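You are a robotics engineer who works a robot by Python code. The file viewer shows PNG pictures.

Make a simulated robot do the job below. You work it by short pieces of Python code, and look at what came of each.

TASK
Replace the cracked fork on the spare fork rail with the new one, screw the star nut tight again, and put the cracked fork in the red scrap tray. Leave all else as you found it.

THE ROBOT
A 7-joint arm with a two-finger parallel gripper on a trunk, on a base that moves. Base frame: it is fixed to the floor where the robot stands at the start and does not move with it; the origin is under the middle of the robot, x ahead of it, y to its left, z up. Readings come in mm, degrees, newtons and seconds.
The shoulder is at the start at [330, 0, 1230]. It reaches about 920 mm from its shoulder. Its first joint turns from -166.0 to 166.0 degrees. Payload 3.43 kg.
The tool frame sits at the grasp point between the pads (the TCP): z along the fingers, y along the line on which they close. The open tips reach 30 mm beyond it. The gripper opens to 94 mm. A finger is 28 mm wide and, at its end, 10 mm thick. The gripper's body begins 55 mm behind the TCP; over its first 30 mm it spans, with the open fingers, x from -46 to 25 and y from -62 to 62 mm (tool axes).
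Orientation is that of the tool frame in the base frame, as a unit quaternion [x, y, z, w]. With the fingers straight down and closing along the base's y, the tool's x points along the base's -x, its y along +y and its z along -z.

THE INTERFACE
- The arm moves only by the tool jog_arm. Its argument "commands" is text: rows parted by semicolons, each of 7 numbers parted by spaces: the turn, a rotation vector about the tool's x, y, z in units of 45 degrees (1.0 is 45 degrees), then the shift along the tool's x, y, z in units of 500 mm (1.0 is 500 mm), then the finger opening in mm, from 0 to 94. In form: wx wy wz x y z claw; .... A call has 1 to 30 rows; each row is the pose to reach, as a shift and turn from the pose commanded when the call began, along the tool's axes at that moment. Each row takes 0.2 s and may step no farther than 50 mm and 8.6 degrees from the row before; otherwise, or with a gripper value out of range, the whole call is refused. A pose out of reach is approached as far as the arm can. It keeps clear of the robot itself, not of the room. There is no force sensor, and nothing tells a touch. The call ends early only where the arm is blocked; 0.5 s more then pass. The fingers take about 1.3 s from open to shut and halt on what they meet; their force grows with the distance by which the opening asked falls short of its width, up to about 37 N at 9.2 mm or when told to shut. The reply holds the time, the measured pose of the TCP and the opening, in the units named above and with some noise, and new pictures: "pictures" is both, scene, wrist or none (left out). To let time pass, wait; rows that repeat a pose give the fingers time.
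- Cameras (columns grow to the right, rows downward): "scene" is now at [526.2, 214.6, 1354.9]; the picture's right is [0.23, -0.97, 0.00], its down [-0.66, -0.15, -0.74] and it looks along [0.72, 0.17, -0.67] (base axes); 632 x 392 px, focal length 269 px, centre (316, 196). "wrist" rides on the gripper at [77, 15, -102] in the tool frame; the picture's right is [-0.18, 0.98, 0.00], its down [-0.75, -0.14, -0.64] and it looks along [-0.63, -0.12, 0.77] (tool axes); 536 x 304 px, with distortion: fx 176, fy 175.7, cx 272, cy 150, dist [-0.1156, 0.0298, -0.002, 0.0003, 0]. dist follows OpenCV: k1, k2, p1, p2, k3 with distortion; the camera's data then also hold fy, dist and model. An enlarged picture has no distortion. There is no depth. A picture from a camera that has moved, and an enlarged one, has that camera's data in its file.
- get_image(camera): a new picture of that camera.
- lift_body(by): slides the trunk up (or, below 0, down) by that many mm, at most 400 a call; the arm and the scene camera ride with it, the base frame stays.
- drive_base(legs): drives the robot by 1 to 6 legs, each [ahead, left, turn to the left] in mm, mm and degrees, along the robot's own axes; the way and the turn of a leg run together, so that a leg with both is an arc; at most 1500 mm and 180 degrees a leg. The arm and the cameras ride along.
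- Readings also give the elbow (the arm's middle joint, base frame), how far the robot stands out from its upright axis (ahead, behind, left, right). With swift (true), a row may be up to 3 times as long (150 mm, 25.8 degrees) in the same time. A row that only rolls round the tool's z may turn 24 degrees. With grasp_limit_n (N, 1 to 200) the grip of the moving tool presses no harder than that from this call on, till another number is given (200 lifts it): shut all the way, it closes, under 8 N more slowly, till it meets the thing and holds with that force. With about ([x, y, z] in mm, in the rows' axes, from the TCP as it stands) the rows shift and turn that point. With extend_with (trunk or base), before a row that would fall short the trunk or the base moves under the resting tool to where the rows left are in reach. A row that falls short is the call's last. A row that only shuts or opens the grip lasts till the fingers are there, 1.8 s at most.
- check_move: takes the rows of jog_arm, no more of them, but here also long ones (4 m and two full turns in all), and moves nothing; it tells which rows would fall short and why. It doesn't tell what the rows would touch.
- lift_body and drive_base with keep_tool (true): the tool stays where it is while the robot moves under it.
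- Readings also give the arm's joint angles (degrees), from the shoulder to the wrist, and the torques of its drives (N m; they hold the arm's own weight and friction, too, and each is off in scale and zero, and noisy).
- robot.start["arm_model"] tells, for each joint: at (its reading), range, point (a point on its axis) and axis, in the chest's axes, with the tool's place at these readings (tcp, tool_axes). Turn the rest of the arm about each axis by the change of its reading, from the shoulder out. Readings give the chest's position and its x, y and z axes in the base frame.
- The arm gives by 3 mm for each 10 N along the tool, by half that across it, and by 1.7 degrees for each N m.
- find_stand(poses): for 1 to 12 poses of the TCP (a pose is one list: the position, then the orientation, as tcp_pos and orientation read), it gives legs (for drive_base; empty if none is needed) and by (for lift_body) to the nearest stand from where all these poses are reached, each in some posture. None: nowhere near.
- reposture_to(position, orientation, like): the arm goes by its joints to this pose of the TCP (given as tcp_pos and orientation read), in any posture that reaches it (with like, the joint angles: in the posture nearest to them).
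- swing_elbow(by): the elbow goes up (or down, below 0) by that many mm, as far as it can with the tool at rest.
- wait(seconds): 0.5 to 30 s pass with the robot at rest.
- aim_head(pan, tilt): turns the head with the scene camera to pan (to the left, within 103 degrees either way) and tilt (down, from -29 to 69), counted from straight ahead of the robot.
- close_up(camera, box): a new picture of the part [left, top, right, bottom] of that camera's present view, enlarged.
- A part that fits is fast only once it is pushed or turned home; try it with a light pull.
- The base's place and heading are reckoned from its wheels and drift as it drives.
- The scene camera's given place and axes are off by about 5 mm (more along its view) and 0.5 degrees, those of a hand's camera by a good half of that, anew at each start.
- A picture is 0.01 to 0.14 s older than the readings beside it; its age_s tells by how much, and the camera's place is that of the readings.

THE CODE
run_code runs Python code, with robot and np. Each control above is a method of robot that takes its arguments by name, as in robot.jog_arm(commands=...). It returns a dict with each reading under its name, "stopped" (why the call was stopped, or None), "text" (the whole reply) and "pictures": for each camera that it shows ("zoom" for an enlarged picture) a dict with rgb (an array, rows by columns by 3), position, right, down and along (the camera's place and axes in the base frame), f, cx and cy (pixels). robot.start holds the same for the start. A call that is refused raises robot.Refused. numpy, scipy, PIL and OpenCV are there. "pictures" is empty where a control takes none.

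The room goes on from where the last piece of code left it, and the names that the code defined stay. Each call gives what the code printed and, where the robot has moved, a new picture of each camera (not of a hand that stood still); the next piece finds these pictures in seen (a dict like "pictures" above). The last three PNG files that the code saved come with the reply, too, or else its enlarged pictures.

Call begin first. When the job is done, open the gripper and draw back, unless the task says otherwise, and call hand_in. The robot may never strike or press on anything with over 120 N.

Request:
begin()

```text
The code runs in /workdir/runs/start0.
t: 0.0
tcp_pos: [589.8, -283.6, 1163.1]
orientation: [0.0, 1.0, 0.0, 0.0]
gripper_width: 94.3
joint angles: [-12.6, 102.9, 70.3, 132.8, 67.1, 95.1, 56.5]
joint torques: [0.62, 15.03, -8.26, -2.31, 1.01, 0.16, 0.05]
elbow: [688.3, 48.4, 1324.6]
trunk travel left (down, up): [-425.0, 185.0]
robot x, y, heading: [1.0, -0.2, -0.1]
stands out: [768.0, 450.0, 290.0, 345.0]
chest position: [329.5, -0.6, 1230.7]
chest axes: [[1.0, 0.0, -0.0002], [0.0, 1.0, 0.0], [0.0002, 0.0, 1.0]]
head pan, tilt: [13.1, 42.4]
at 0 s; pictures: scene, wrist
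```

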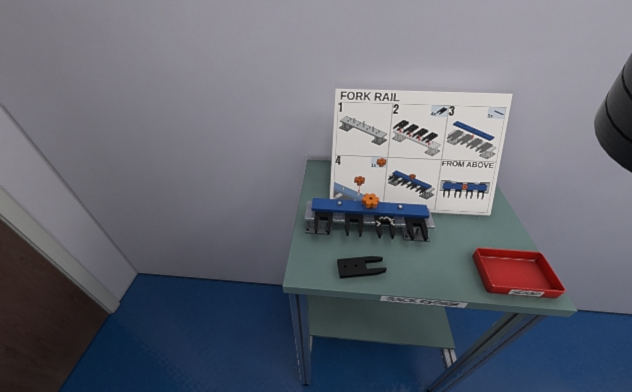

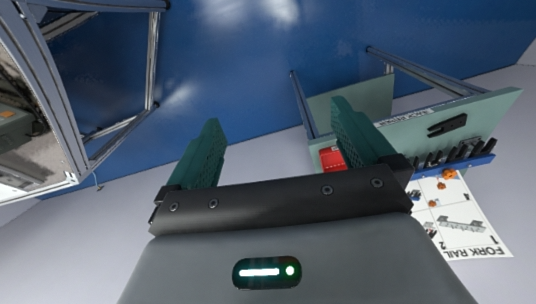

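```python
import json
from PIL import Image
print(robot.start.keys())
print(robot.start['arm_model'])
def save(p,name,scale=1):
    im=Image.fromarray(p['rgb'].astype(np.uint8))
    if scale!=1: im=im.resize((int(im.width*scale),int(im.height*scale)),Image.LANCZOS)
    im.save(name)
r=robot.close_up(camera='scene',box=[325,85,520,215]); z1=r['pictures']['zoom']; print({k:v for k,v in z1.items() if k!='rgb'}, z1['rgb'].shape)
r=robot.close_up(camera='scene',box=[295,180,445,290]); z2=r['pictures']['zoom']
print(r['text'])
save(z1,'a.png');save(z2,'b.png')
```

```text
dict_keys(['stopped', 'text', 't', 'tcp_pos', 'orientation', 'gripper_width', 'joint angles', 'joint torques', 'elbow', 'trunk travel left (down, up)', 'robot x, y, heading', 'stands out', 'chest position', 'chest axes', 'head pan, tilt', 'pictures', 'arm_model'])
{'at': [-12.59, 102.87, 70.27, 132.8, 67.13, 95.15, 56.51], 'range': [[-164.0, 164.0], [-66.0, 124.0], [-147.0, 147.0], [2.0, 147.0], [-164.0, 164.0], [-115.0, 115.0], [-172.0, 172.0]], 'point': [[-0.3, 0.0, 100.3], [-0.2, 0.0, 0.3], [105.6, 23.7, 25.1], [357.7, 43.8, 95.4], [329.3, -61.6, 119.4], [260.2, -283.1, 139.5], [260.2, -283.1, 69.5]], 'axis': [[0.0002, 0.0, -1.0], [0.218, -0.9759, 0.0], [0.9514, 0.2126, 0.223], [0.2785, -0.2838, -0.9176], [-0.5498, -0.8304, 0.09], [0.8338, -0.552, 0.0002], [0.0001, -0.0004, -1.0]], 'slides': [False, False, False, False, False, False, False], 'tcp': [260.2, -283.2, -65.5], 'tool_axes': [[-1.0, 0.0003, -0.0001], [0.0003, 1.0, -0.0004], [0.0001, -0.0004, -1.0]]}
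{'position': array([ 526.2,  214.6, 1354.9]), 'right': array([ 0.2269, -0.9739,  0.    ]), 'down': array([-0.6565, -0.1529, -0.7387]), 'along': array([ 0.7194,  0.1676, -0.6741]), 'f': 810.8, 'cx': -5.1, 'cy': 334.7, 'age_s': 0.038} (392, 632, 3)
3.56 times; it has an f, cx and cy of its own
at 0 s; pictures: a.png, b.png
```

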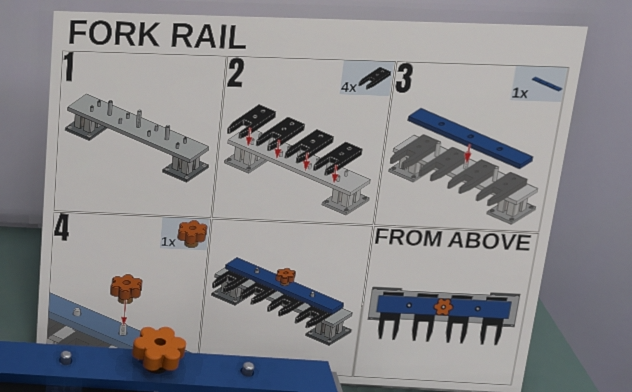

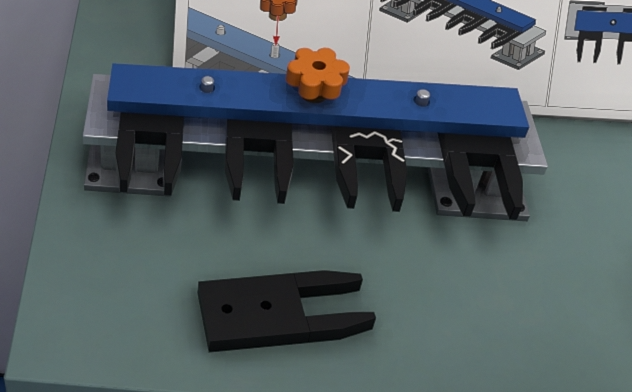

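```python
r=robot.close_up(camera='scene',box=[335,100,440,165]); a=r['pictures']['zoom']
r=robot.close_up(camera='scene',box=[405,100,510,165]); b=r['pictures']['zoom']
r=robot.close_up(camera='scene',box=[330,150,435,215]); c=r['pictures']['zoom']
save(a,'a.png',1.5);save(b,'b.png',1.5);save(c,'c.png',1.5)
```

```text
at 0 s; pictures: a.png, b.png, c.png
```

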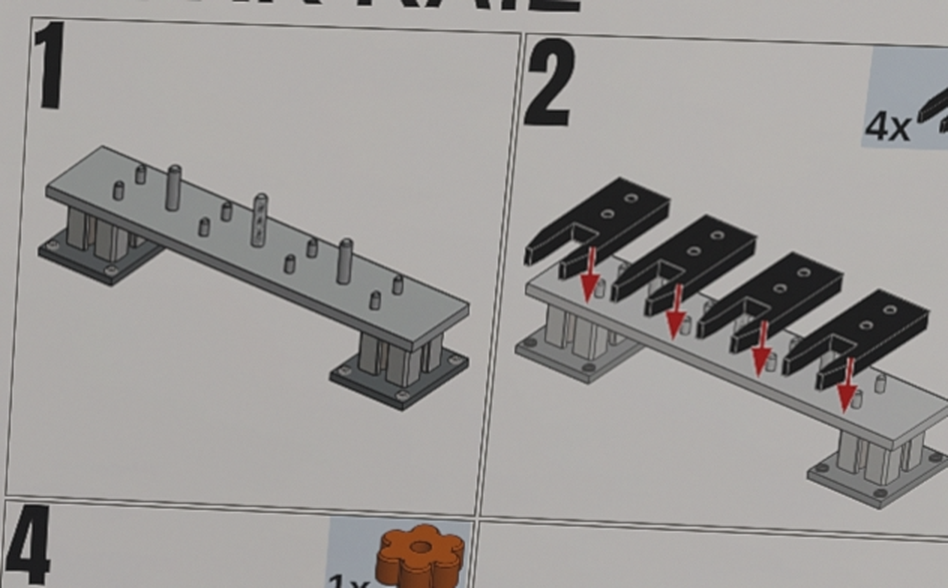

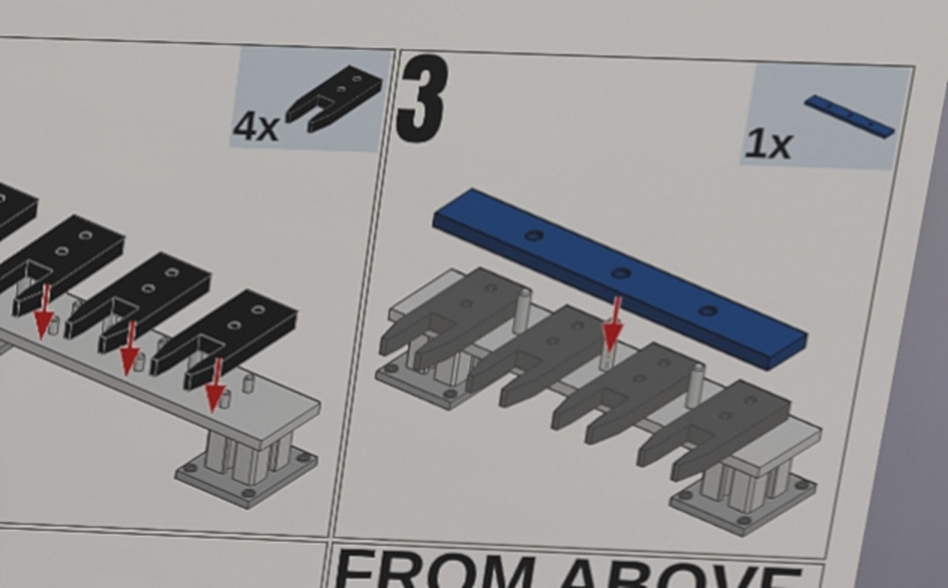

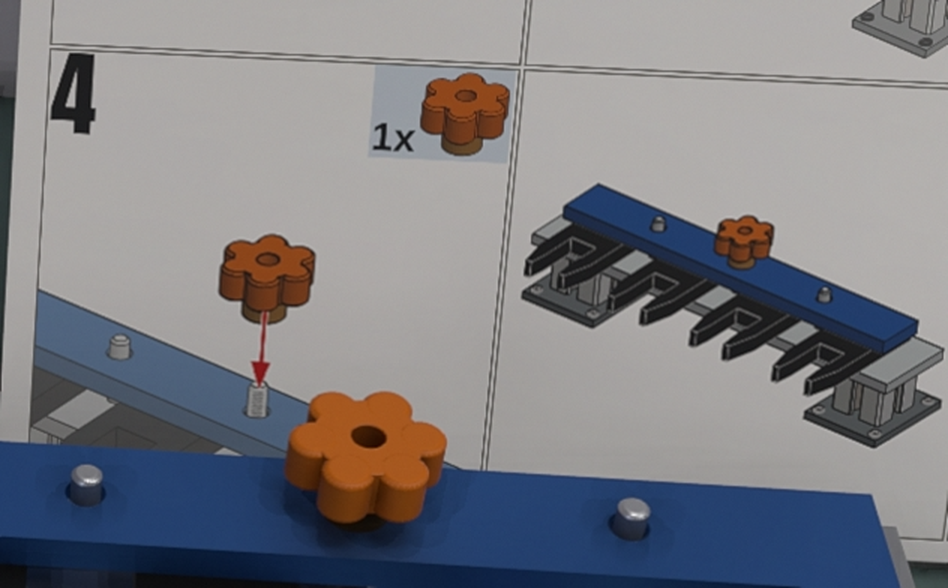

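```python
import cv2
from scipy.spatial.transform import Rotation as Rot
np.set_printoptions(precision=2,suppress=True,linewidth=150)
S0=robot.start['pictures']['scene']; W0=robot.start['pictures']['wrist']
print({k:v for k,v in W0.items() if k!='rgb'})
r=robot.aim_head(pan=-45,tilt=40); save(r['pictures']['scene'],'a.png',1.5)
r=robot.aim_head(pan=-5,tilt=65); save(r['pictures']['scene'],'b.png',1.5)
r=robot.aim_head(pan=0,tilt=45); save(r['pictures']['scene'],'c.png',1.5); S1=r['pictures']['scene']
print(r['text'])
```

```text
{'position': array([ 513.4, -269.1, 1265.4]), 'right': array([ 0.18,  0.98, -0.  ]), 'down': array([ 0.75, -0.14,  0.64]), 'along': array([ 0.63, -0.12, -0.77]), 'f': 176.0, 'cx': 272.0, 'cy': 150.0, 'fy': 175.7, 'dist': array([-0.12,  0.03, -0.  ,  0.  ,  0.  ]), 'model': 'radial', 'age_s': 0.046}
t: 4.4
tcp_pos: [589.8, -283.6, 1163.1]
orientation: [0.0, 1.0, 0.0, 0.0]
gripper_width: 94.3
joint angles: [-12.6, 102.9, 70.3, 132.8, 67.1, 95.1, 56.5]
joint torques: [0.17, 14.78, -8.89, -2.6, 0.93, 0.24, 0.0]
elbow: [688.3, 48.4, 1324.6]
trunk travel left (down, up): [-425.0, 185.0]
robot x, y, heading: [1.0, -0.2, -0.1]
stands out: [768.0, 450.0, 290.0, 345.0]
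chest position: [329.5, -0.6, 1230.7]
chest axes: [[1.0, 0.0, -0.0002], [0.0, 1.0, 0.0], [0.0002, 0.0, 1.0]]
head pan, tilt: [-0.1, 45.0]
at 4 s; pictures: scene, wrist, a.png, b.png, c.png
```

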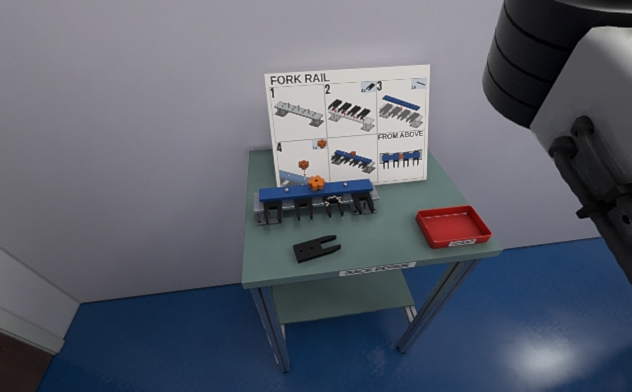

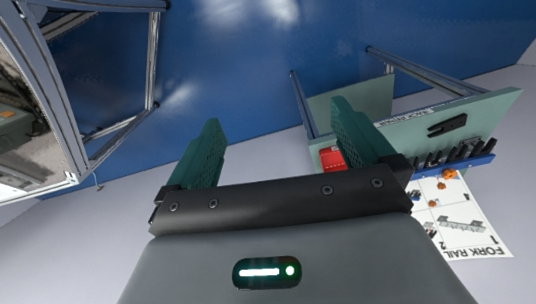

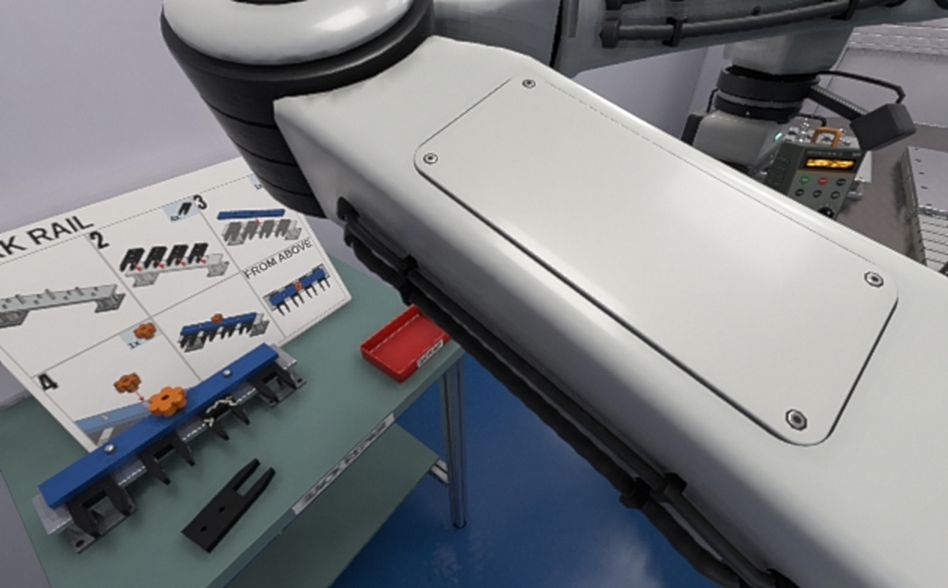

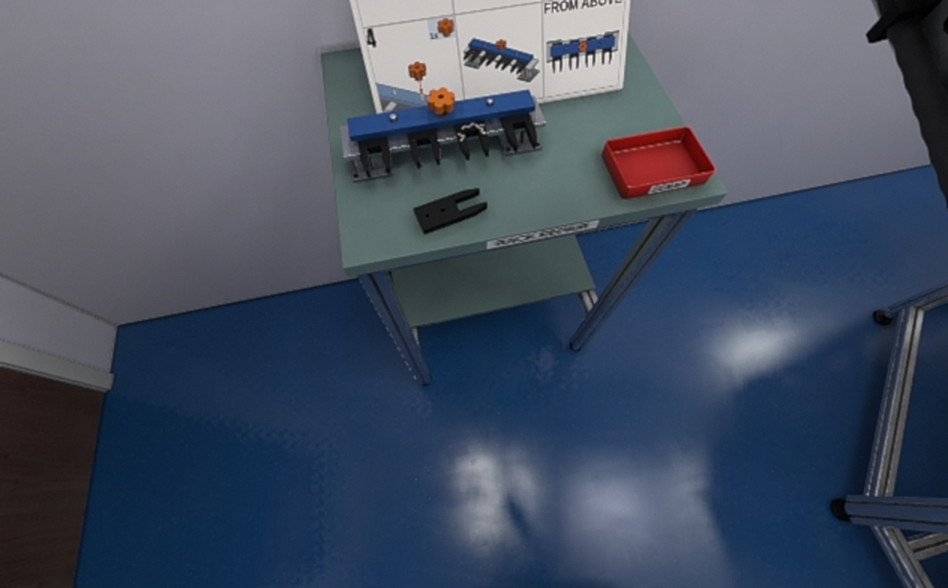

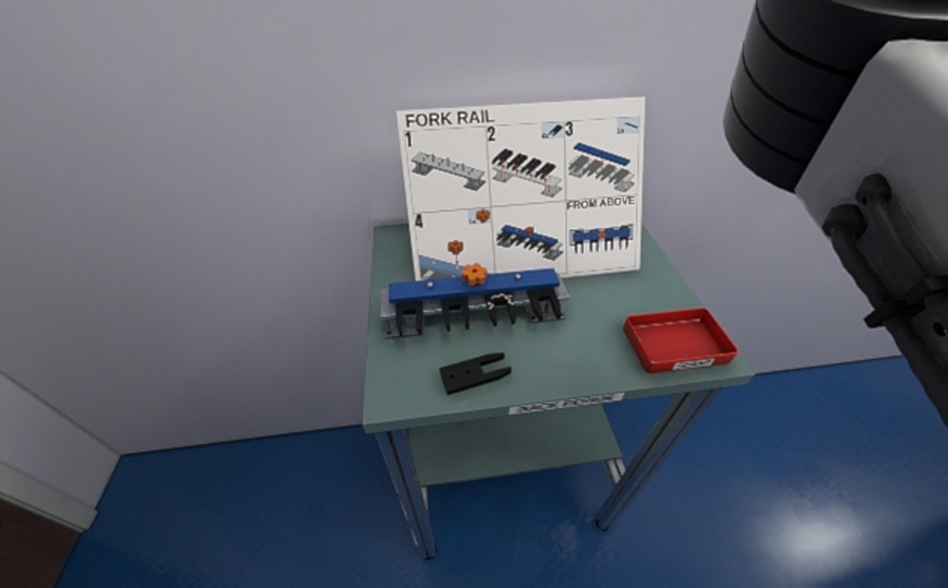

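```python
WD=np.array([-0.1156,0.0298,-0.002,0.0003,0])
def ray(p,u,v):
    if 'dist' in p and p['dist'] is not None and np.any(p['dist']):
        K=np.array([[p['f'],0,p['cx']],[0,p.get('fy',p['f']),p['cy']],[0,0,1.]])
        x,y=cv2.undistortPointsIter(np.array([[[u,v]]],float),K,np.array(p['dist'],float),None,None,(3,100,1e-9))[0,0]
    else:
        x=(u-p['cx'])/p['f']; y=(v-p['cy'])/p.get('fy',p['f'])
    d=np.array(p['along'])+x*np.array(p['right'])+y*np.array(p['down'])
    return np.array(p['position'],float), d/np.linalg.norm(d)
def onz(p,u,v,z):
    o,d=ray(p,u,v); return o+d*(z-o[2])/d[2]
def proj(p,X):
    X=np.atleast_2d(X)-p['position']
    c=np.stack([X@p['right'],X@p['down'],X@p['along']],1)
    x=c[:,0]/c[:,2];y=c[:,1]/c[:,2]
    if 'dist' in p and p['dist'] is not None and np.any(p['dist']):
        k1,k2,p1,p2,k3=p['dist']; r2=x*x+y*y; k=1+k1*r2+k2*r2*r2+k3*r2**3
        x,y=x*k+2*p1*x*y+p2*(r2+2*x*x), y*k+p1*(r2+2*y*y)+2*p2*x*y
    return np.stack([x*p['f']+p['cx'],y*p.get('fy',p['f'])+p['cy']],1)
def tri(obs):
    A=np.zeros((3,3));b=np.zeros(3);R=[]
    for p,u,v in obs:
        o,d=ray(p,u,v);M=np.eye(3)-np.outer(d,d);A+=M;b+=M@o;R.append((o,M))
    X=np.linalg.solve(A,b)
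    return X,[round(float(np.linalg.norm(M@(X-o))),2) for o,M in R]
print('corner',tri([(S0,284,287),(W0,522,88)]))
print('nut',tri([(S0,370.5,200),(W0,450,175)]))
print('fork',tri([(S0,338,260),(W0,467,123)]))
for z in [0]:
    print(onz(S1,286,371,0),onz(S1,401,351,0), onz(S1,81,303,0))
```

```text
corner (array([778.54, 341.44, 848.67]), [4.71, 4.71])
nut (array([977.28, 195.51, 945.4 ]), [0.39, 0.39])
fork (array([853.31, 244.49, 867.89]), [5.16, 5.16])
[812.25 323.87   0.  ] [ 888.98 -188.55    0.  ] [1109.48 1389.13    0.  ]
at 4 s; pictures: none, as the robot has not moved
```

```python
LAST={}
def upd(r):
    LAST.clear();LAST.update(r); return r
def pose(r=None):
    r=r or LAST
    return np.array(r['tcp_pos'],float), Rot.from_quat(r['orientation']).as_matrix()
def yaw_of(R):  # yaw of -tool x
    return np.degrees(np.arctan2(-R[1,0],-R[0,0]))
def Rdown(yaw): return Rot.from_euler('z',yaw,degrees=True).as_matrix()@np.diag([-1.,1,-1])
def show(r=None):
    r=r or LAST
    p,R=pose(r)
    print('t',r['t'],'p',p,'yaw %.2f'%yaw_of(R),'z-axis',np.round(R[:,2],4).tolist(),'w',r['gripper_width'],'stop',r['stopped'])
    print('   q',r['joint angles'],'tq',r['joint torques'])
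r=upd(robot.drive_base(legs=[[130,0,0]])); print(r['text'])
print(r['tcp_pos'],r['orientation'])
r=upd(robot.aim_head(pan=0,tilt=52))
S2=r['pictures']['scene']
print(S2['position'])
for i in range(3):
    r=upd(robot.wait(seconds=0.5)); print(r['tcp_pos'],r['orientation'],r['gripper_width'],r['joint torques'])
```

```text
t: 6.3
tcp_pos: [720.9, -282.6, 1164.6]
orientation: [0.0, 1.0, 0.0, 0.0]
gripper_width: 94.3
joint angles: [-12.6, 102.9, 70.3, 132.8, 67.1, 95.1, 56.5]
joint torques: [0.65, 15.23, -7.74, -2.56, 0.96, 0.1, -0.11]
elbow: [821.2, 40.8, 1327.8]
trunk travel left (down, up): [-425.0, 185.0]
robot x, y, heading: [129.6, -4.0, 0.1]
stands out: [768.0, 450.0, 290.0, 345.0]
chest position: [460.8, -0.0, 1230.3]
chest axes: [[1.0, -0.0005, -0.0002], [0.0005, 1.0, 0.0], [0.0002, 0.0, 1.0]]
head pan, tilt: [-0.1, 45.0]
[720.9, -282.6, 1164.6] [0.0, 1.0, 0.0, 0.0]
[ 650.1  194.6 1341.2]
[720.5, -283.7, 1164.1] [0.0, 1.0, 0.0, 0.0] 94.3 [0.18, 15.31, -8.52, -1.99, 0.92, 0.16, -0.02]
[720.5, -283.7, 1164.1] [0.0, 1.0, 0.0, 0.0] 94.3 [0.69, 15.15, -7.87, -2.68, 1.0, 0.14, -0.04]
[720.5, -283.7, 1164.1] [0.0, 1.0, 0.0, 0.0] 94.3 [0.67, 15.24, -8.15, -2.81, 0.86, 0.16, 0.08]
at 9 s; pictures: scene, wrist
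```

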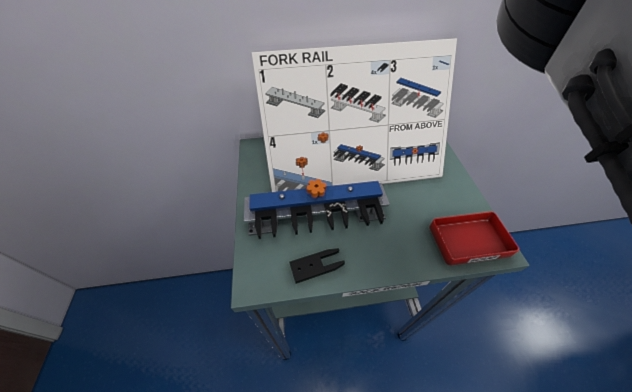

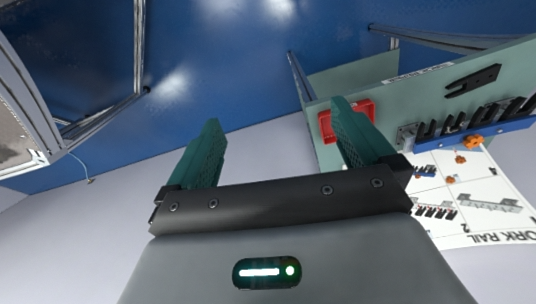

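```python
W2=seen['wrist']
print('sheetTL',tri([(S1,265,74),(S2,252,53),(S0,335,89)]))
print('sheetTR',tri([(S1,430,65),(S2,457,39),(S0,514,94)]))
print('sheetBR',tri([(S1,427,180),(S2,444,176),(S0,491,215)]))
print('nut',tri([(S0,370.5,200),(W0,450,175),(S2,317,186),(W2,473,143)]))
for n,(u,v) in dict(FL=(232,308),FR=(529,265),BL=(240,139),forkBL=(290,263),forktip=(344,262),trayBL=(431,226),trayFR=(518,254)).items():
    print(n,onz(S2,u,v,850))
def Q(R): return Rot.from_matrix(R).as_quat().tolist()
P=[[977,195,940]+Q(Rdown(8.5)),[977,195,1050]+Q(Rdown(8.5)),[860,210,870]+Q(Rdown(-70)),[900,-130,900]+Q(Rdown(8.5))]
r=robot.find_stand(poses=P);print(r['text'])
```

```text
sheetTL (array([1192.36,  319.03, 1100.25]), [1.84, 1.32, 2.33])
sheetTR (array([1228.87,  -89.15, 1109.83]), [0.92, 0.53, 1.36])
sheetBR (array([1091.07, -116.32,  852.8 ]), [2.44, 2.15, 2.43])
nut (array([979.39, 194.25, 945.7 ]), [1.7, 2.74, 3.14, 1.31])
FL [784.73 341.27 850.  ]
FR [ 863.31 -216.75  850.  ]
BL [1233.41  404.52  850.  ]
forkBL [868.1 244.7 850. ]
forktip [870.01 139.86 850.  ]
trayBL [951.33 -50.83 850.  ]
trayFR [ 886.37 -206.19  850.  ]
legs: []
by: 0.0
at 9 s; pictures: scene, wrist
```

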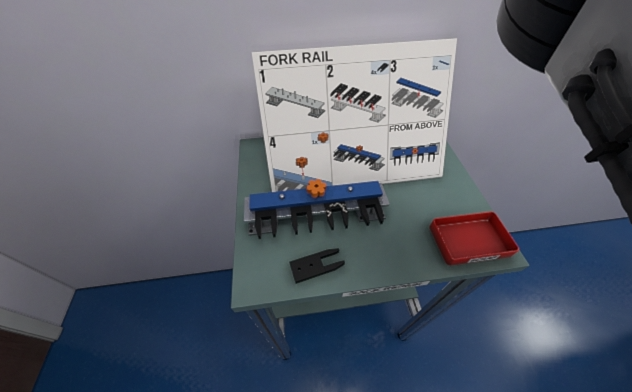

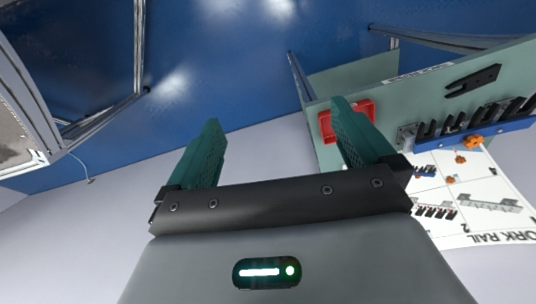

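```python
CMD={'p':None,'R':None,'g':94.}
def sync():
    CMD['p'],CMD['R']=pose()
sync()
def mkrows(wps):
    p0,R0=CMD['p'],CMD['R']; rows=[]
    for p,R,g in wps:
        w=Rot.from_matrix(R0.T@R).as_rotvec(degrees=True)/45
        s=R0.T@(np.array(p,float)-p0)/500
        rows.append(' '.join('%.6f'%x for x in [*w,*s])+' %.2f'%g)
    return '; '.join(rows)
def send(wps,**kw):
    r=None
    while wps:
        # chunk: at most 30 rows and under 170 deg
        n=0
        for p,R,g in wps[:30]:
            if np.linalg.norm(Rot.from_matrix(CMD['R'].T@R).as_rotvec(degrees=True))>170: break
            n+=1
        ch,wps=wps[:n],wps[n:]
        r=upd(robot.jog_arm(commands=mkrows(ch),**kw))
        CMD['p'],CMD['R'],CMD['g']=np.array(ch[-1][0],float),ch[-1][1],ch[-1][2]
        if r['stopped']:
            print('STOPPED',r['stopped']); print(r['text']); sync(); break
    return r
def path(p=None,R=None,g=None,step=30,astep=7,start=None):
    p0,R0,g0=start or (CMD['p'],CMD['R'],CMD['g'])
    p=p0 if p is None else np.array(p,float); R=R0 if R is None else R; g=g0 if g is None else g
    w=Rot.from_matrix(R0.T@R).as_rotvec()
    n=int(max(1,np.ceil(np.linalg.norm(p-p0)/step),np.ceil(np.degrees(np.linalg.norm(w))/astep)))
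    return [(p0+(p-p0)*k/n, R0@Rot.from_rotvec(w*k/n).as_matrix(), g) for k in range(1,n+1)]
def goto(p=None,R=None,g=None,step=30,astep=7,hold=0,**kw):
    w=path(p,R,g,step,astep); w+= [w[-1]]*hold
    return send(w,**kw)
def chk(p,R):
    r=robot.check_move(commands=mkrows([(p,R,CMD['g'])])); print(r['text'])
chk([930,190,1080],Rdown(8.5))
r=goto([850,0,1140],Rdown(4)); show(); print(r['elbow'])
r=goto([930,190,1080],Rdown(8.5)); show(); print(r['text'])
```

```text
every row is in reach
STOPPED stopped in row 10: the arm was blocked (arm near the robot's body); the commanded pose is now the measured one
t: 11.6
tcp_pos: [809.9, -87.6, 1146.0]
orientation: [-0.021, 1.0, -0.004, -0.004]
gripper_width: 94.3
joint angles: [-43.6, 89.0, 62.5, 138.0, 69.2, 108.3, 79.9]
joint torques: [0.83, 16.4, -8.11, -1.51, 0.78, -0.01, -0.04]
elbow: [752.6, 231.7, 1234.6]
joints allow a turn about the tool's z of: [90.0, 0.0]
trunk travel left (down, up): [-417.0, 193.0]
robot x, y, heading: [129.1, -3.9, 0.1]
stands out: [726.0, 450.0, 310.0, 290.0]
chest position: [461.9, 0.1, 1222.9]
chest axes: [[1.0, -0.0002, -0.0003], [0.0002, 1.0, -0.0002], [0.0003, 0.0002, 1.0]]
head pan, tilt: [0.0, 52.1]
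stopped in row 10: the arm was blocked (arm near the robot's body); the commanded pose is now the measured one
t 11.6 p [ 809.9  -87.6 1146. ] yaw 2.40 z-axis [-0.0078, -0.0082, -0.9999] w 94.3 stop stopped in row 10: the arm was blocked (arm near the robot's body); the commanded pose is now the measured one
   q [-43.6, 89.0, 62.5, 138.0, 69.2, 108.3, 79.9] tq [0.83, 16.4, -8.11, -1.51, 0.78, -0.01, -0.04]
[752.6, 231.7, 1234.6]
t 14.5 p [ 930.1  190.4 1082. ] yaw 8.38 z-axis [0.0021, -0.0018, -1.0] w 94.3 stop None
   q [-67.7, 82.0, 72.2, 112.0, 90.9, 109.4, 128.7] tq [0.24, 19.66, -8.88, 1.44, 0.95, 0.13, -0.03]
t: 14.5
tcp_pos: [930.1, 190.4, 1082.0]
orientation: [-0.073, 0.997, -0.001, 0.001]
gripper_width: 94.3
joint angles: [-67.7, 82.0, 72.2, 112.0, 90.9, 109.4, 128.7]
joint torques: [0.24, 19.66, -8.88, 1.44, 0.95, 0.13, -0.03]
elbow: [635.3, 329.0, 1178.9]
joints allow a turn about the tool's z of: [40.0, -300.0]
trunk travel left (down, up): [-417.0, 193.0]
robot x, y, heading: [129.1, -4.0, 0.1]
stands out: [850.0, 450.0, 408.0, 290.0]
chest position: [461.0, 0.1, 1217.1]
chest axes: [[1.0, -0.0005, -0.0002], [0.0005, 1.0, -0.0001], [0.0002, 0.0001, 1.0]]
head pan, tilt: [-0.1, 52.1]
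at 14 s; pictures: scene, wrist
```

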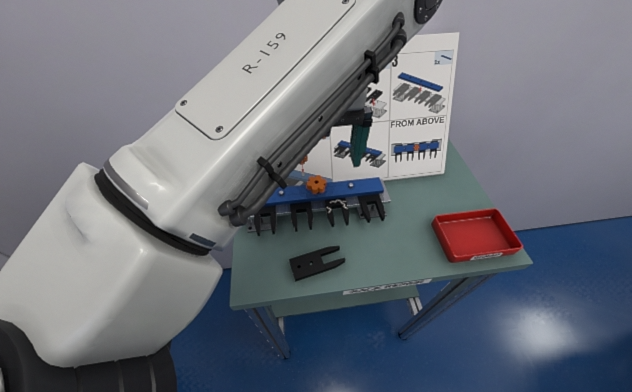

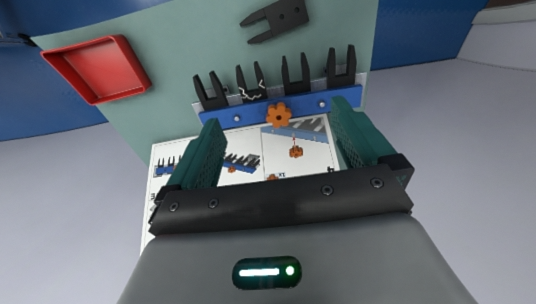

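```python
AM=robot.start['arm_model']
from scipy.optimize import least_squares
def fk(q,chest=None):
    chest=np.array(LAST['chest position']) if chest is None else chest
    Rm=np.eye(3);t=np.zeros(3);pts=[]
    for i in range(7):
        a=np.array(AM['axis'][i]);a/=np.linalg.norm(a);c=np.array(AM['point'][i])
        pts.append(Rm@c+t+chest)
        Ri=Rot.from_rotvec(a*np.radians(q[i]-AM['at'][i])).as_matrix()
        t=Rm@(c-Ri@c)+t; Rm=Rm@Ri
    return Rm@np.array(AM['tcp'])+t+chest, Rm@np.array(AM['tool_axes']).T, pts
print(fk(LAST['joint angles'])[:2])
lo=np.array(AM['range'])[:,0];hi=np.array(AM['range'])[:,1]
def ik(p,R,q0,j3=None,chest=None):
    def f(q):
        pp,RR,_=fk(q,chest)
        e=[*(pp-p),*(Rot.from_matrix(RR.T@R).as_rotvec()*300)]
        e+= list((q-q0)*0.002)
        if j3 is not None: e.append(q[2]-j3)
        return e
    s=least_squares(f,np.clip(q0,lo+.1,hi-.1),bounds=(lo,hi))
    return s.x,np.linalg.norm(s.fun[:6])
for dz in [0,150]:
  ch=np.array(LAST['chest position'])+[0,0,dz]
  q=np.array(LAST['joint angles'])
  for j3 in range(70,-180,-20):
    q,e=ik(np.array([930,190,1082.]),Rdown(8.5),q,j3,ch); print(dz,j3,q.round(0),round(e,1),fk(q,ch)[2][3].round())
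```

```text
(array([ 930.82,  191.29, 1081.12]), array([[-0.99, -0.15,  0.  ],
       [-0.15,  0.99, -0.  ],
       [-0.  , -0.  , -1.  ]]))
0 70 [-67.  80.  70. 112.  92. 112. 128.] 0.0 [ 638.  324. 1164.]
0 50 [-66.  77.  67. 112.  94. 115. 129.] 2.7 [ 641.  319. 1149.]
0 30 [-66.  77.  67. 112.  94. 115. 129.] 5.8 [ 641.  319. 1147.]
0 10 [-66.  77.  67. 112.  94. 115. 129.] 8.9 [ 640.  319. 1145.]
0 -10 [-66.  76.  66. 112.  94. 115. 129.] 12.0 [ 640.  319. 1144.]
0 -30 [-66.  76.  66. 112.  94. 115. 129.] 15.1 [ 640.  318. 1142.]
0 -50 [-66.  76.  65. 112.  94. 115. 130.] 18.2 [ 640.  318. 1140.]
0 -70 [-66.  75.  65. 112.  94. 115. 130.] 21.3 [ 639.  318. 1138.]
0 -90 [-66.  75.  64. 112.  95. 115. 130.] 24.5 [ 639.  318. 1137.]
0 -110 [-66.  75.  64. 112.  95. 115. 130.] 27.6 [ 639.  317. 1135.]
0 -130 [-66.  74.  63. 112.  95. 115. 130.] 30.8 [ 639.  317. 1133.]
0 -150 [-66.  74.  63. 112.  95. 115. 130.] 34.0 [ 639.  316. 1131.]
0 -170 [-66.  73.  62. 112.  95. 115. 131.] 37.3 [ 639.  316. 1129.]
150 70 [-66.  55.  73. 110. 120. 115. 140.] 0.7 [ 619.  270. 1165.]
150 50 [-66.  55.  72. 110. 120. 115. 140.] 5.0 [ 620.  267. 1162.]
150 30 [-65.  54.  71. 109. 121. 115. 141.] 9.6 [ 621.  264. 1159.]
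150 10 [-65.  53.  70. 108. 122. 115. 142.] 14.6 [ 622.  261. 1155.]
150 -10 [-64.  52.  68. 108. 123. 115. 144.] 20.0 [ 624.  257. 1151.]
150 -30 [-63.  51.  67. 107. 124. 115. 145.] 26.1 [ 625.  251. 1146.]
150 -50 [-62.  50.  65. 106. 126. 115. 147.] 33.5 [ 627.  244. 1140.]
150 -70 [-60.  47.  61. 104. 130. 115. 150.] 44.9 [ 630.  231. 1128.]
150 -90 [-31.  31.  21.  97. 164. 115. 172.] 95.2 [ 657.  104. 1068.]
150 -110 [-30.  31.  19.  97. 164. 115. 172.] 97.8 [ 659.  101. 1068.]
150 -130 [-29.  31.  17.  97. 164. 115. 172.] 100.6 [ 661.   97. 1068.]
150 -150 [-27.  31.  15.  97. 164. 115. 172.] 103.8 [ 662.   94. 1068.]
150 -170 [-26.  31.  13.  97. 164. 115. 172.] 107.2 [ 663.   90. 1067.]
at 14 s; pictures: none, as the robot has not moved
```

```python
for tgt in [[930,190,1082.],[978,195,940],[870,200,870],[900,-130,900],[900,0,1150]]:
  for j3 in [-70,-90,-110]:
    q,e=ik(np.array(tgt,float),Rdown(8.5),np.array([25,90,j3,112,-90,100,0.]),j3); print(tgt,j3,q.round(0),round(e,1),fk(q)[2][3].round())
```

```text
[930, 190, 1082.0] -70 [  21.   83.  -70.   88.  -99.  110. -125.] 0.0 [ 818. -102. 1182.]
[930, 190, 1082.0] -90 [  24.  100.  -90.   88.  -80.   90. -125.] 0.0 [ 809. -117. 1279.]
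[930, 190, 1082.0] -110 [  22.  116. -110.   89.  -62.   72. -131.] 0.0 [ 787.  -97. 1370.]
[978, 195, 940] -70 [  19.   67.  -70.   78. -117.  103. -137.] 0.0 [ 801.  -79. 1087.]
[978, 195, 940] -90 [  20.   81.  -90.   76.  -98.   88. -132.] 0.0 [ 818.  -93. 1162.]
[978, 195, 940] -110 [  18.   95. -110.   77.  -80.   72. -133.] 0.0 [ 824.  -81. 1240.]
[870, 200, 870] -70 [  25.   48.  -70.   99. -131.  111. -130.] 0.0 [735. -89. 981.]
[870, 200, 870] -90 [  27.   67.  -90.   97. -113.   93. -119.] 0.0 [ 784. -119. 1074.]
[870, 200, 870] -110 [  22.   87. -110.   96.  -95.   70. -113.] 0.0 [ 817. -106. 1188.]
[900, -130, 900] -70 [  67.   53.  -70.   99. -126.  112. -169.] 0.0 [ 614. -265. 1004.]
[900, -130, 900] -90 [  68.   72.  -90.   98. -108.   92. -160.] 0.0 [ 626. -314. 1103.]
[900, -130, 900] -110 [  64.   92. -110.   97.  -90.   70. -156.] 0.0 [ 654. -319. 1218.]
[900, 0, 1150] -70 [  49.   92.  -70.  100.  -85.  109. -137.] 0.0 [ 728. -259. 1243.]
[900, 0, 1150] -90 [  54.  113.  -90.  100.  -67.   86. -143.] 0.0 [ 690. -255. 1364.]
[900, 0, 1150] -110 [  54.  124. -101.  101.  -57.   75. -149.] 2.1 [ 673. -231. 1419.]
at 14 s; pictures: none, as the robot has not moved
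```

```python
r=upd(robot.lift_body(by=160)); show(); sync()
q,e=ik(np.array([930,120,1240.]),Rdown(8.5),np.array([25,90,-90,112,-90,100,-120.]),-90);print(q,e)
try:
    r=upd(robot.reposture_to(position=[930,120,1240],orientation=Q(Rdown(8.5)),like=q.tolist())); print(r['text']); sync()
except robot.Refused as ex: print('refused',ex)
```

```text
t 17.0 p [ 931.   189.8 1240.6] yaw 8.38 z-axis [0.002, 0.0001, -1.0] w 94.3 stop None
   q [-67.7, 81.7, 72.2, 112.1, 91.2, 109.6, 128.6] tq [0.62, 19.5, -9.17, 1.48, 0.86, 0.2, -0.01]
[  34.46   99.74  -90.     93.18  -80.27   89.46 -129.81] 2.8500546825982988e-05
refused it found no way there; nothing moved
at 17 s; pictures: scene, wrist
```

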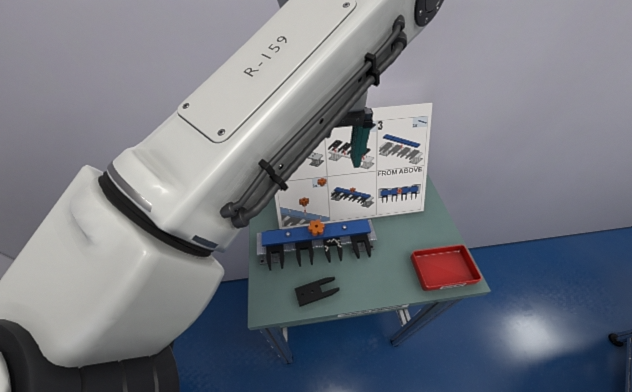

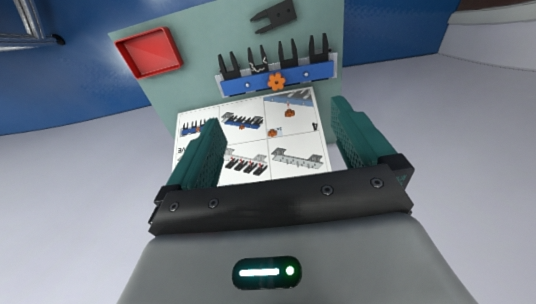

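```python
qA=np.array(LAST['joint angles'])
qB,e=ik(np.array([930,100,1240.]),Rdown(8.5),np.array([34,100,-90,93,100,-90,50.]),-90);print(qB,e)
WA=fk(qA)[2][5];WB=fk(qB)[2][5];print(WA,WB)
plan=[];q=qA.copy()
for s in np.linspace(0,1,11)[1:]:
    qq=qA+(qB-qA)*s; Wt=WA+(WB-WA)*s+np.array([-30,-60,0])*np.sin(np.pi*s)
    def f(x):
        q2=qq.copy();q2[[0,1,3]]=x; return fk(q2)[2][5]-Wt
    qq[[0,1,3]]=least_squares(f,q[[0,1,3]]).x; q=qq
    p,R,pts=fk(q); plan.append(q.copy())
    print(q.round(),'tcp',p.round(),'z',R[:,2].round(2),'elbow',pts[3].round(),'cam',(p+R@[77,15,-102]).round())
```

```text
[ 39.42 105.22 -90.   117.73 103.56 -82.98  68.97] 4.624237623825786e-05
[ 929.67  191.72 1446.25] [ 930.02  100.02 1445.  ]
[-59.  66.  56. 116.  92.  90. 123.] tcp [ 990.   52. 1289.] z [ 0.34 -0.55 -0.77] elbow [ 665.  283. 1248.] cam [ 882.  102. 1339.]
[-47.  55.  40. 120.  94.  71. 117.] tcp [1009.  -36. 1398.] z [ 0.47 -0.85 -0.24] elbow [ 696.  218. 1190.] cam [ 896.   25. 1385.]
[-33.  48.  24. 122.  95.  52. 111.] tcp [ 997.  -55. 1514.] z [ 0.45 -0.83  0.33] elbow [ 720.  149. 1157.] cam [ 892.  -13. 1453.]
[-18.  45.   7. 124.  96.  33. 105.] tcp [ 972.  -14. 1602.] z [ 0.35 -0.55  0.76] elbow [ 737.   83. 1143.] cam [ 877.   -8. 1516.]
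[ -3.  45.  -9. 125.  97.  13.  99.] tcp [ 946.   68. 1645.] z [ 0.22 -0.09  0.97] elbow [ 748.   20. 1143.] cam [ 859.   32. 1556.]
[ 11.  48. -25. 125.  99.  -6.  93.] tcp [ 924.  166. 1630.] z [0.11 0.42 0.9 ] elbow [ 757.  -43. 1158.] cam [ 845.   92. 1561.]
[ 24.  55. -41. 124. 100. -25.  87.] tcp [ 911.  253. 1554.] z [0.02 0.85 0.53] elbow [ 764. -106. 1192.] cam [ 835.  152. 1526.]
[ 34.  68. -58. 122. 101. -44.  81.] tcp [ 908.  287. 1428.] z [-0.02  1.   -0.08] elbow [ 770. -167. 1256.] cam [ 834.  186. 1456.]
[ 39.  85. -74. 120. 102. -64.  75.] tcp [ 917.  232. 1296.] z [-0.02  0.69 -0.73] elbow [ 770. -206. 1358.] cam [ 841.  167. 1377.]
[ 39. 105. -90. 118. 104. -83.  69.] tcp [ 930.  100. 1240.] z [-0.  0. -1.] elbow [ 760. -198. 1476.] cam [ 852.  103. 1342.]
at 17 s; pictures: none, as the robot has not moved
```

```python
for q in plan:
    p,R,_=fk(q)
    try:
        r=upd(robot.reposture_to(position=p.tolist(),orientation=Q(R),like=q.tolist())); sync()
        print(r['t'],r['joint angles'],r['stopped'])
        if r['stopped'] or np.abs(np.array(r['joint angles'])-q).max()>25: print('off plan'); break
    except robot.Refused as ex:
        print('refused',ex); break
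print(LAST['text'])
```

```text
18.2 [-61.6, 69.5, 59.9, 116.5, 90.2, 85.9, 122.6] None
refused it found no way there; nothing moved
t: 18.2
tcp_pos: [990.7, 51.7, 1289.1]
orientation: [-0.07, 0.938, -0.302, 0.158]
gripper_width: 94.3
joint angles: [-61.6, 69.5, 59.9, 116.5, 90.2, 85.9, 122.6]
joint torques: [-0.6, 18.19, -8.27, 3.03, 0.55, -0.61, -0.04]
elbow: [657.3, 295.8, 1263.6]
trunk travel left (down, up): [-577.0, 33.0]
robot x, y, heading: [129.1, -3.9, 0.1]
stands out: [884.0, 450.0, 381.0, 290.0]
chest position: [460.1, 0.5, 1378.7]
chest axes: [[1.0, -0.0004, -0.0002], [0.0004, 1.0, -0.0001], [0.0002, 0.0001, 1.0]]
head pan, tilt: [-0.1, 52.1]
at 18 s; pictures: scene, wrist
```

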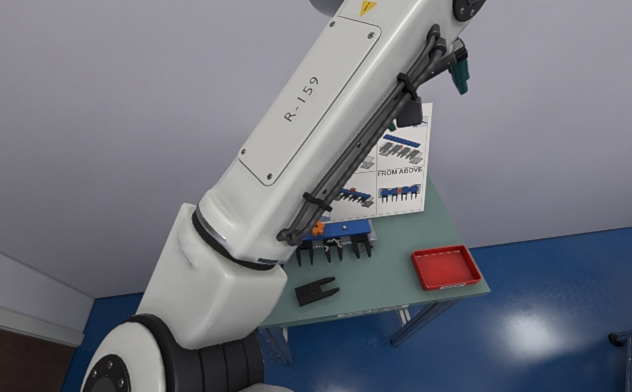

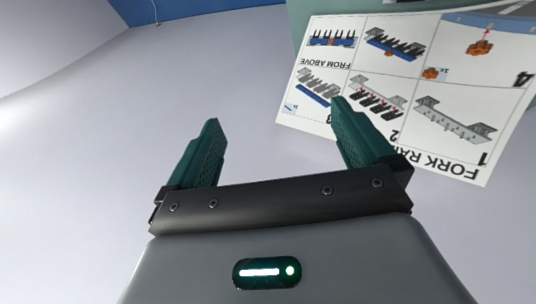

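```python
for i in [1,2,3,4,9]:
    p,R,_=fk(plan[i]); print(i); chk(p,R)
```

```text
1
every row is in reach
2
every row is in reach
3
every row is in reach
4
every row is in reach
9
every row is in reach
at 18 s; pictures: scene, wrist
```

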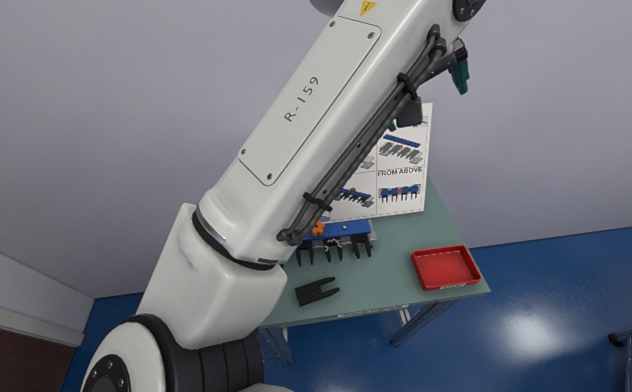

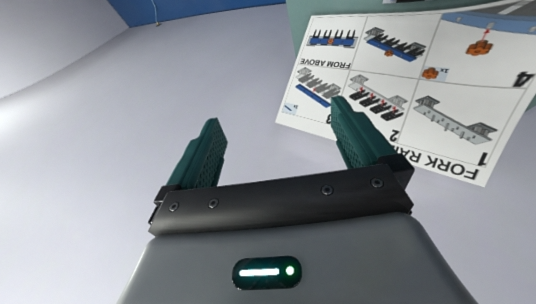

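```python
p,R,_=fk(plan[1]); goto(p,R); show(); print(LAST['elbow'])
for i in range(1,10):
    q=plan[i]; p,R,_=fk(q)
    try:
        r=upd(robot.reposture_to(position=p.tolist(),orientation=Q(R),like=q.tolist())); sync()
        print(i,r['t'],r['joint angles'],r['elbow'],r['stopped'])
        if r['stopped'] or np.abs(np.array(r['joint angles'])-q).max()>25: print('off plan'); break
    except robot.Refused as ex:
        print(i,'refused',ex)
        if i>1: break
print(LAST['text'])
```

```text
t 19.9 p [1007.1  -35.3 1398.1] yaw 24.65 z-axis [0.4705, -0.8497, -0.2381] w 94.3 stop None
   q [-53.2, 59.4, 47.8, 120.1, 90.1, 63.8, 116.4] tq [0.17, 17.71, -6.87, 2.59, 0.43, -0.95, -0.02]
[684.8, 249.1, 1215.1]
1 refused it found no way there; nothing moved
2 refused it found no way there; nothing moved
t: 19.9
tcp_pos: [1007.1, -35.3, 1398.1]
orientation: [-0.078, 0.783, -0.567, 0.244]
gripper_width: 94.3
joint angles: [-53.2, 59.4, 47.8, 120.1, 90.1, 63.8, 116.4]
joint torques: [0.17, 17.71, -6.87, 2.59, 0.43, -0.95, -0.02]
elbow: [684.8, 249.1, 1215.1]
joints allow a turn about the tool's z of: [50.0, -290.0]
trunk travel left (down, up): [-577.0, 33.0]
robot x, y, heading: [129.1, -3.9, 0.1]
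stands out: [911.0, 450.0, 332.0, 290.0]
chest position: [459.8, 1.4, 1381.5]
chest axes: [[1.0, -0.0004, -0.0002], [0.0004, 1.0, -0.0001], [0.0002, 0.0001, 1.0]]
head pan, tilt: [-0.1, 52.1]
at 20 s; pictures: scene, wrist
```

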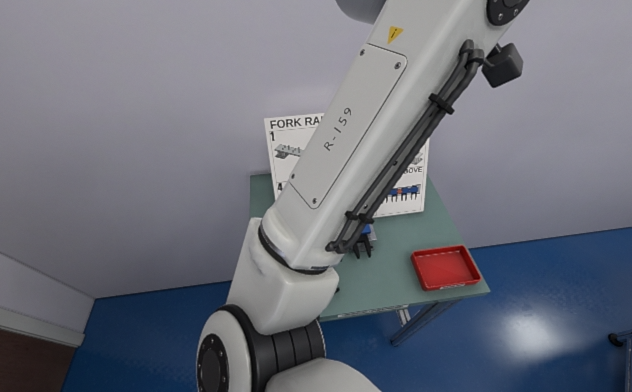

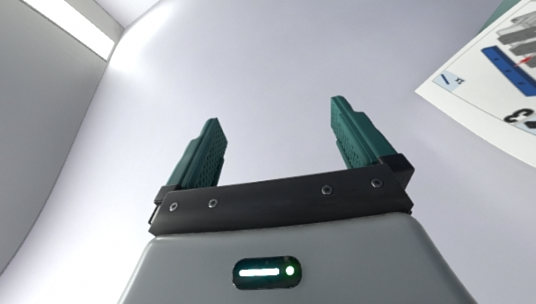

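```python
r=upd(robot.swing_elbow(by=-80)); print(r['text'])
```

```text
t: 21.2
tcp_pos: [1008.4, -35.1, 1396.9]
orientation: [-0.079, 0.782, -0.568, 0.244]
gripper_width: 94.3
joint angles: [-28.0, 46.9, 15.6, 119.8, 101.8, 89.6, 119.1]
joint torques: [-0.63, 19.84, -3.35, 3.85, 0.19, -0.81, -0.11]
elbow: [725.5, 128.6, 1154.5]
out of reach, approached as far as the arm can: row 1
trunk travel left (down, up): [-577.0, 33.0]
robot x, y, heading: [129.1, -4.0, 0.1]
stands out: [911.0, 450.0, 290.0, 290.0]
chest position: [461.5, -0.8, 1382.8]
chest axes: [[1.0, -0.0004, -0.0003], [0.0004, 1.0, 0.0001], [0.0003, -0.0001, 1.0]]
head pan, tilt: [-0.1, 52.1]
at 21 s; pictures: scene, wrist
```

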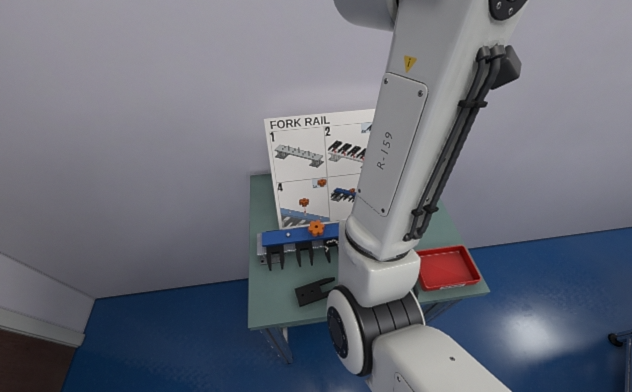

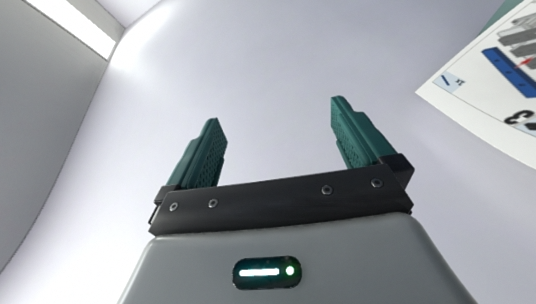

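```python
sync()
for i in range(3,10):
    q=plan[i]; p,R,_=fk(q)
    try:
        r=upd(robot.reposture_to(position=p.tolist(),orientation=Q(R),like=q.tolist())); sync()
        print(i,r['t'],r['joint angles'],r['elbow'],r['stopped'])
        if r['stopped'] or np.abs(np.array(r['joint angles'])-q).max()>25: print('off plan'); break
    except robot.Refused as ex:
        print(i,'refused',ex)
print(LAST['text'])
```

```text
3 refused it found no way there; nothing moved
4 refused it found no way there; nothing moved
5 refused it found no way there; nothing moved
6 24.8 [40.3, 80.2, -75.4, 122.9, 66.8, 15.8, 127.9] [765.7, -210.8, 1327.4] None
off plan
t: 24.8
tcp_pos: [911.4, 252.0, 1558.8]
orientation: [0.058, 0.481, 0.871, -0.081]
gripper_width: 94.3
joint angles: [40.3, 80.2, -75.4, 122.9, 66.8, 15.8, 127.9]
joint torques: [0.31, 17.91, 8.6, 1.33, -0.53, 1.03, 0.02]
elbow: [765.7, -210.8, 1327.4]
trunk travel left (down, up): [-577.0, 33.0]
robot x, y, heading: [129.1, -4.0, 0.1]
stands out: [828.0, 450.0, 309.0, 290.0]
chest position: [460.1, -0.8, 1381.2]
chest axes: [[1.0, -0.0006, -0.0002], [0.0006, 1.0, 0.0], [0.0002, 0.0, 1.0]]
head pan, tilt: [-0.1, 52.1]
at 25 s; pictures: scene, wrist
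```

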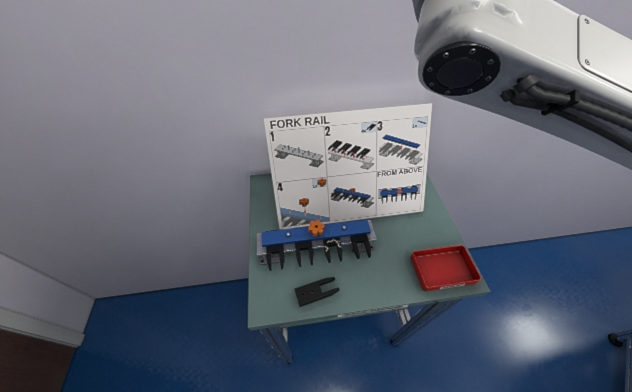

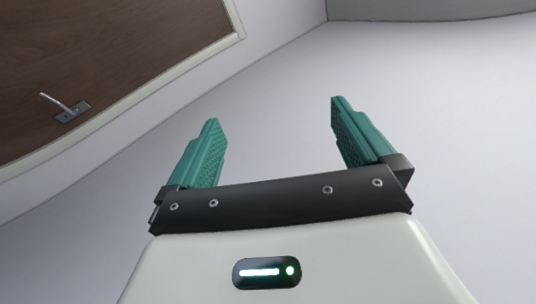

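```python
for i in range(7,10):
    q=plan[i]; p,R,_=fk(q)
    try:
        r=upd(robot.reposture_to(position=p.tolist(),orientation=Q(R),like=q.tolist())); sync()
        print(i,r['t'],r['joint angles'],r['elbow'],r['stopped'])
        if r['stopped'] or np.abs(np.array(r['joint angles'])-q).max()>35: print('off plan'); break
    except robot.Refused as ex:
        print(i,'refused',ex)
print(LAST['text'])
```

```text
7 26.9 [42.6, 110.3, -102.0, 120.0, 50.4, 23.6, 140.8] [745.5, -212.1, 1502.6] None
off plan
t: 26.9
tcp_pos: [908.7, 285.7, 1429.1]
orientation: [0.008, 0.735, 0.677, -0.023]
gripper_width: 94.3
joint angles: [42.6, 110.3, -102.0, 120.0, 50.4, 23.6, 140.8]
joint torques: [0.14, 16.45, 8.79, -2.77, -0.11, 0.96, -0.01]
elbow: [745.5, -212.1, 1502.6]
trunk travel left (down, up): [-577.0, 33.0]
robot x, y, heading: [129.1, -4.0, 0.1]
stands out: [833.0, 450.0, 322.0, 290.0]
chest position: [459.9, -0.3, 1383.3]
chest axes: [[1.0, -0.0005, -0.0002], [0.0005, 1.0, 0.0], [0.0002, 0.0, 1.0]]
head pan, tilt: [-0.1, 52.1]
at 27 s; pictures: scene, wrist
```

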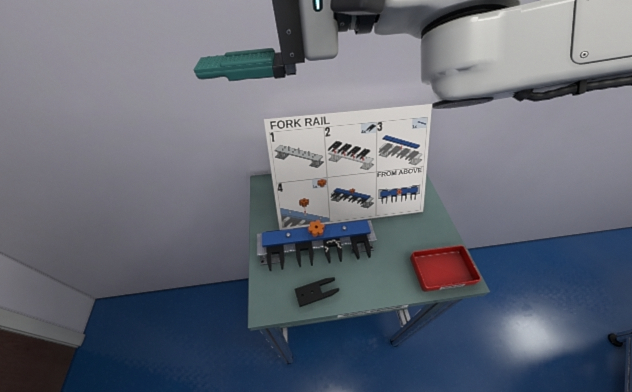

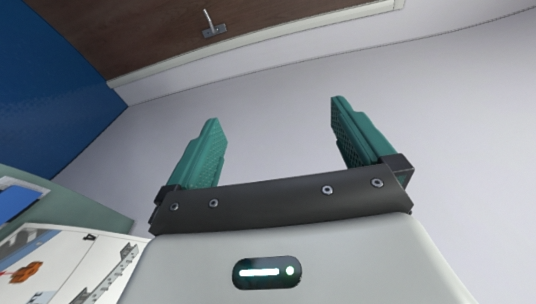

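```python
for i in range(8,10):
    q=plan[i]; p,R,_=fk(q)
    try:
        r=upd(robot.reposture_to(position=p.tolist(),orientation=Q(R),like=q.tolist())); sync()
        print(i,r['t'],r['joint angles'],r['elbow'],r['stopped'])
        if r['stopped']: break
    except robot.Refused as ex:
        print(i,'refused',ex)
print(LAST['text'])
```

```text
8 29.6 [38.9, 82.4, -72.3, 120.7, 100.2, -66.0, 75.6] [767.7, -203.2, 1347.8] None
9 31.2 [39.6, 102.8, -87.8, 117.5, 102.4, -86.0, 69.2] [763.8, -200.3, 1466.5] None
t: 31.2
tcp_pos: [931.4, 97.2, 1247.3]
orientation: [-0.074, 0.997, -0.001, 0.0]
gripper_width: 94.3
joint angles: [39.6, 102.8, -87.8, 117.5, 102.4, -86.0, 69.2]
joint torques: [-0.13, 18.33, 8.31, -1.87, -0.93, 0.11, -0.05]
elbow: [763.8, -200.3, 1466.5]
trunk travel left (down, up): [-577.0, 33.0]
robot x, y, heading: [129.1, -4.0, 0.1]
stands out: [849.0, 450.0, 290.0, 290.0]
chest position: [460.0, 0.1, 1382.9]
chest axes: [[1.0, -0.0005, -0.0002], [0.0005, 1.0, 0.0], [0.0002, 0.0, 1.0]]
head pan, tilt: [-0.1, 52.1]
at 31 s; pictures: scene, wrist
```

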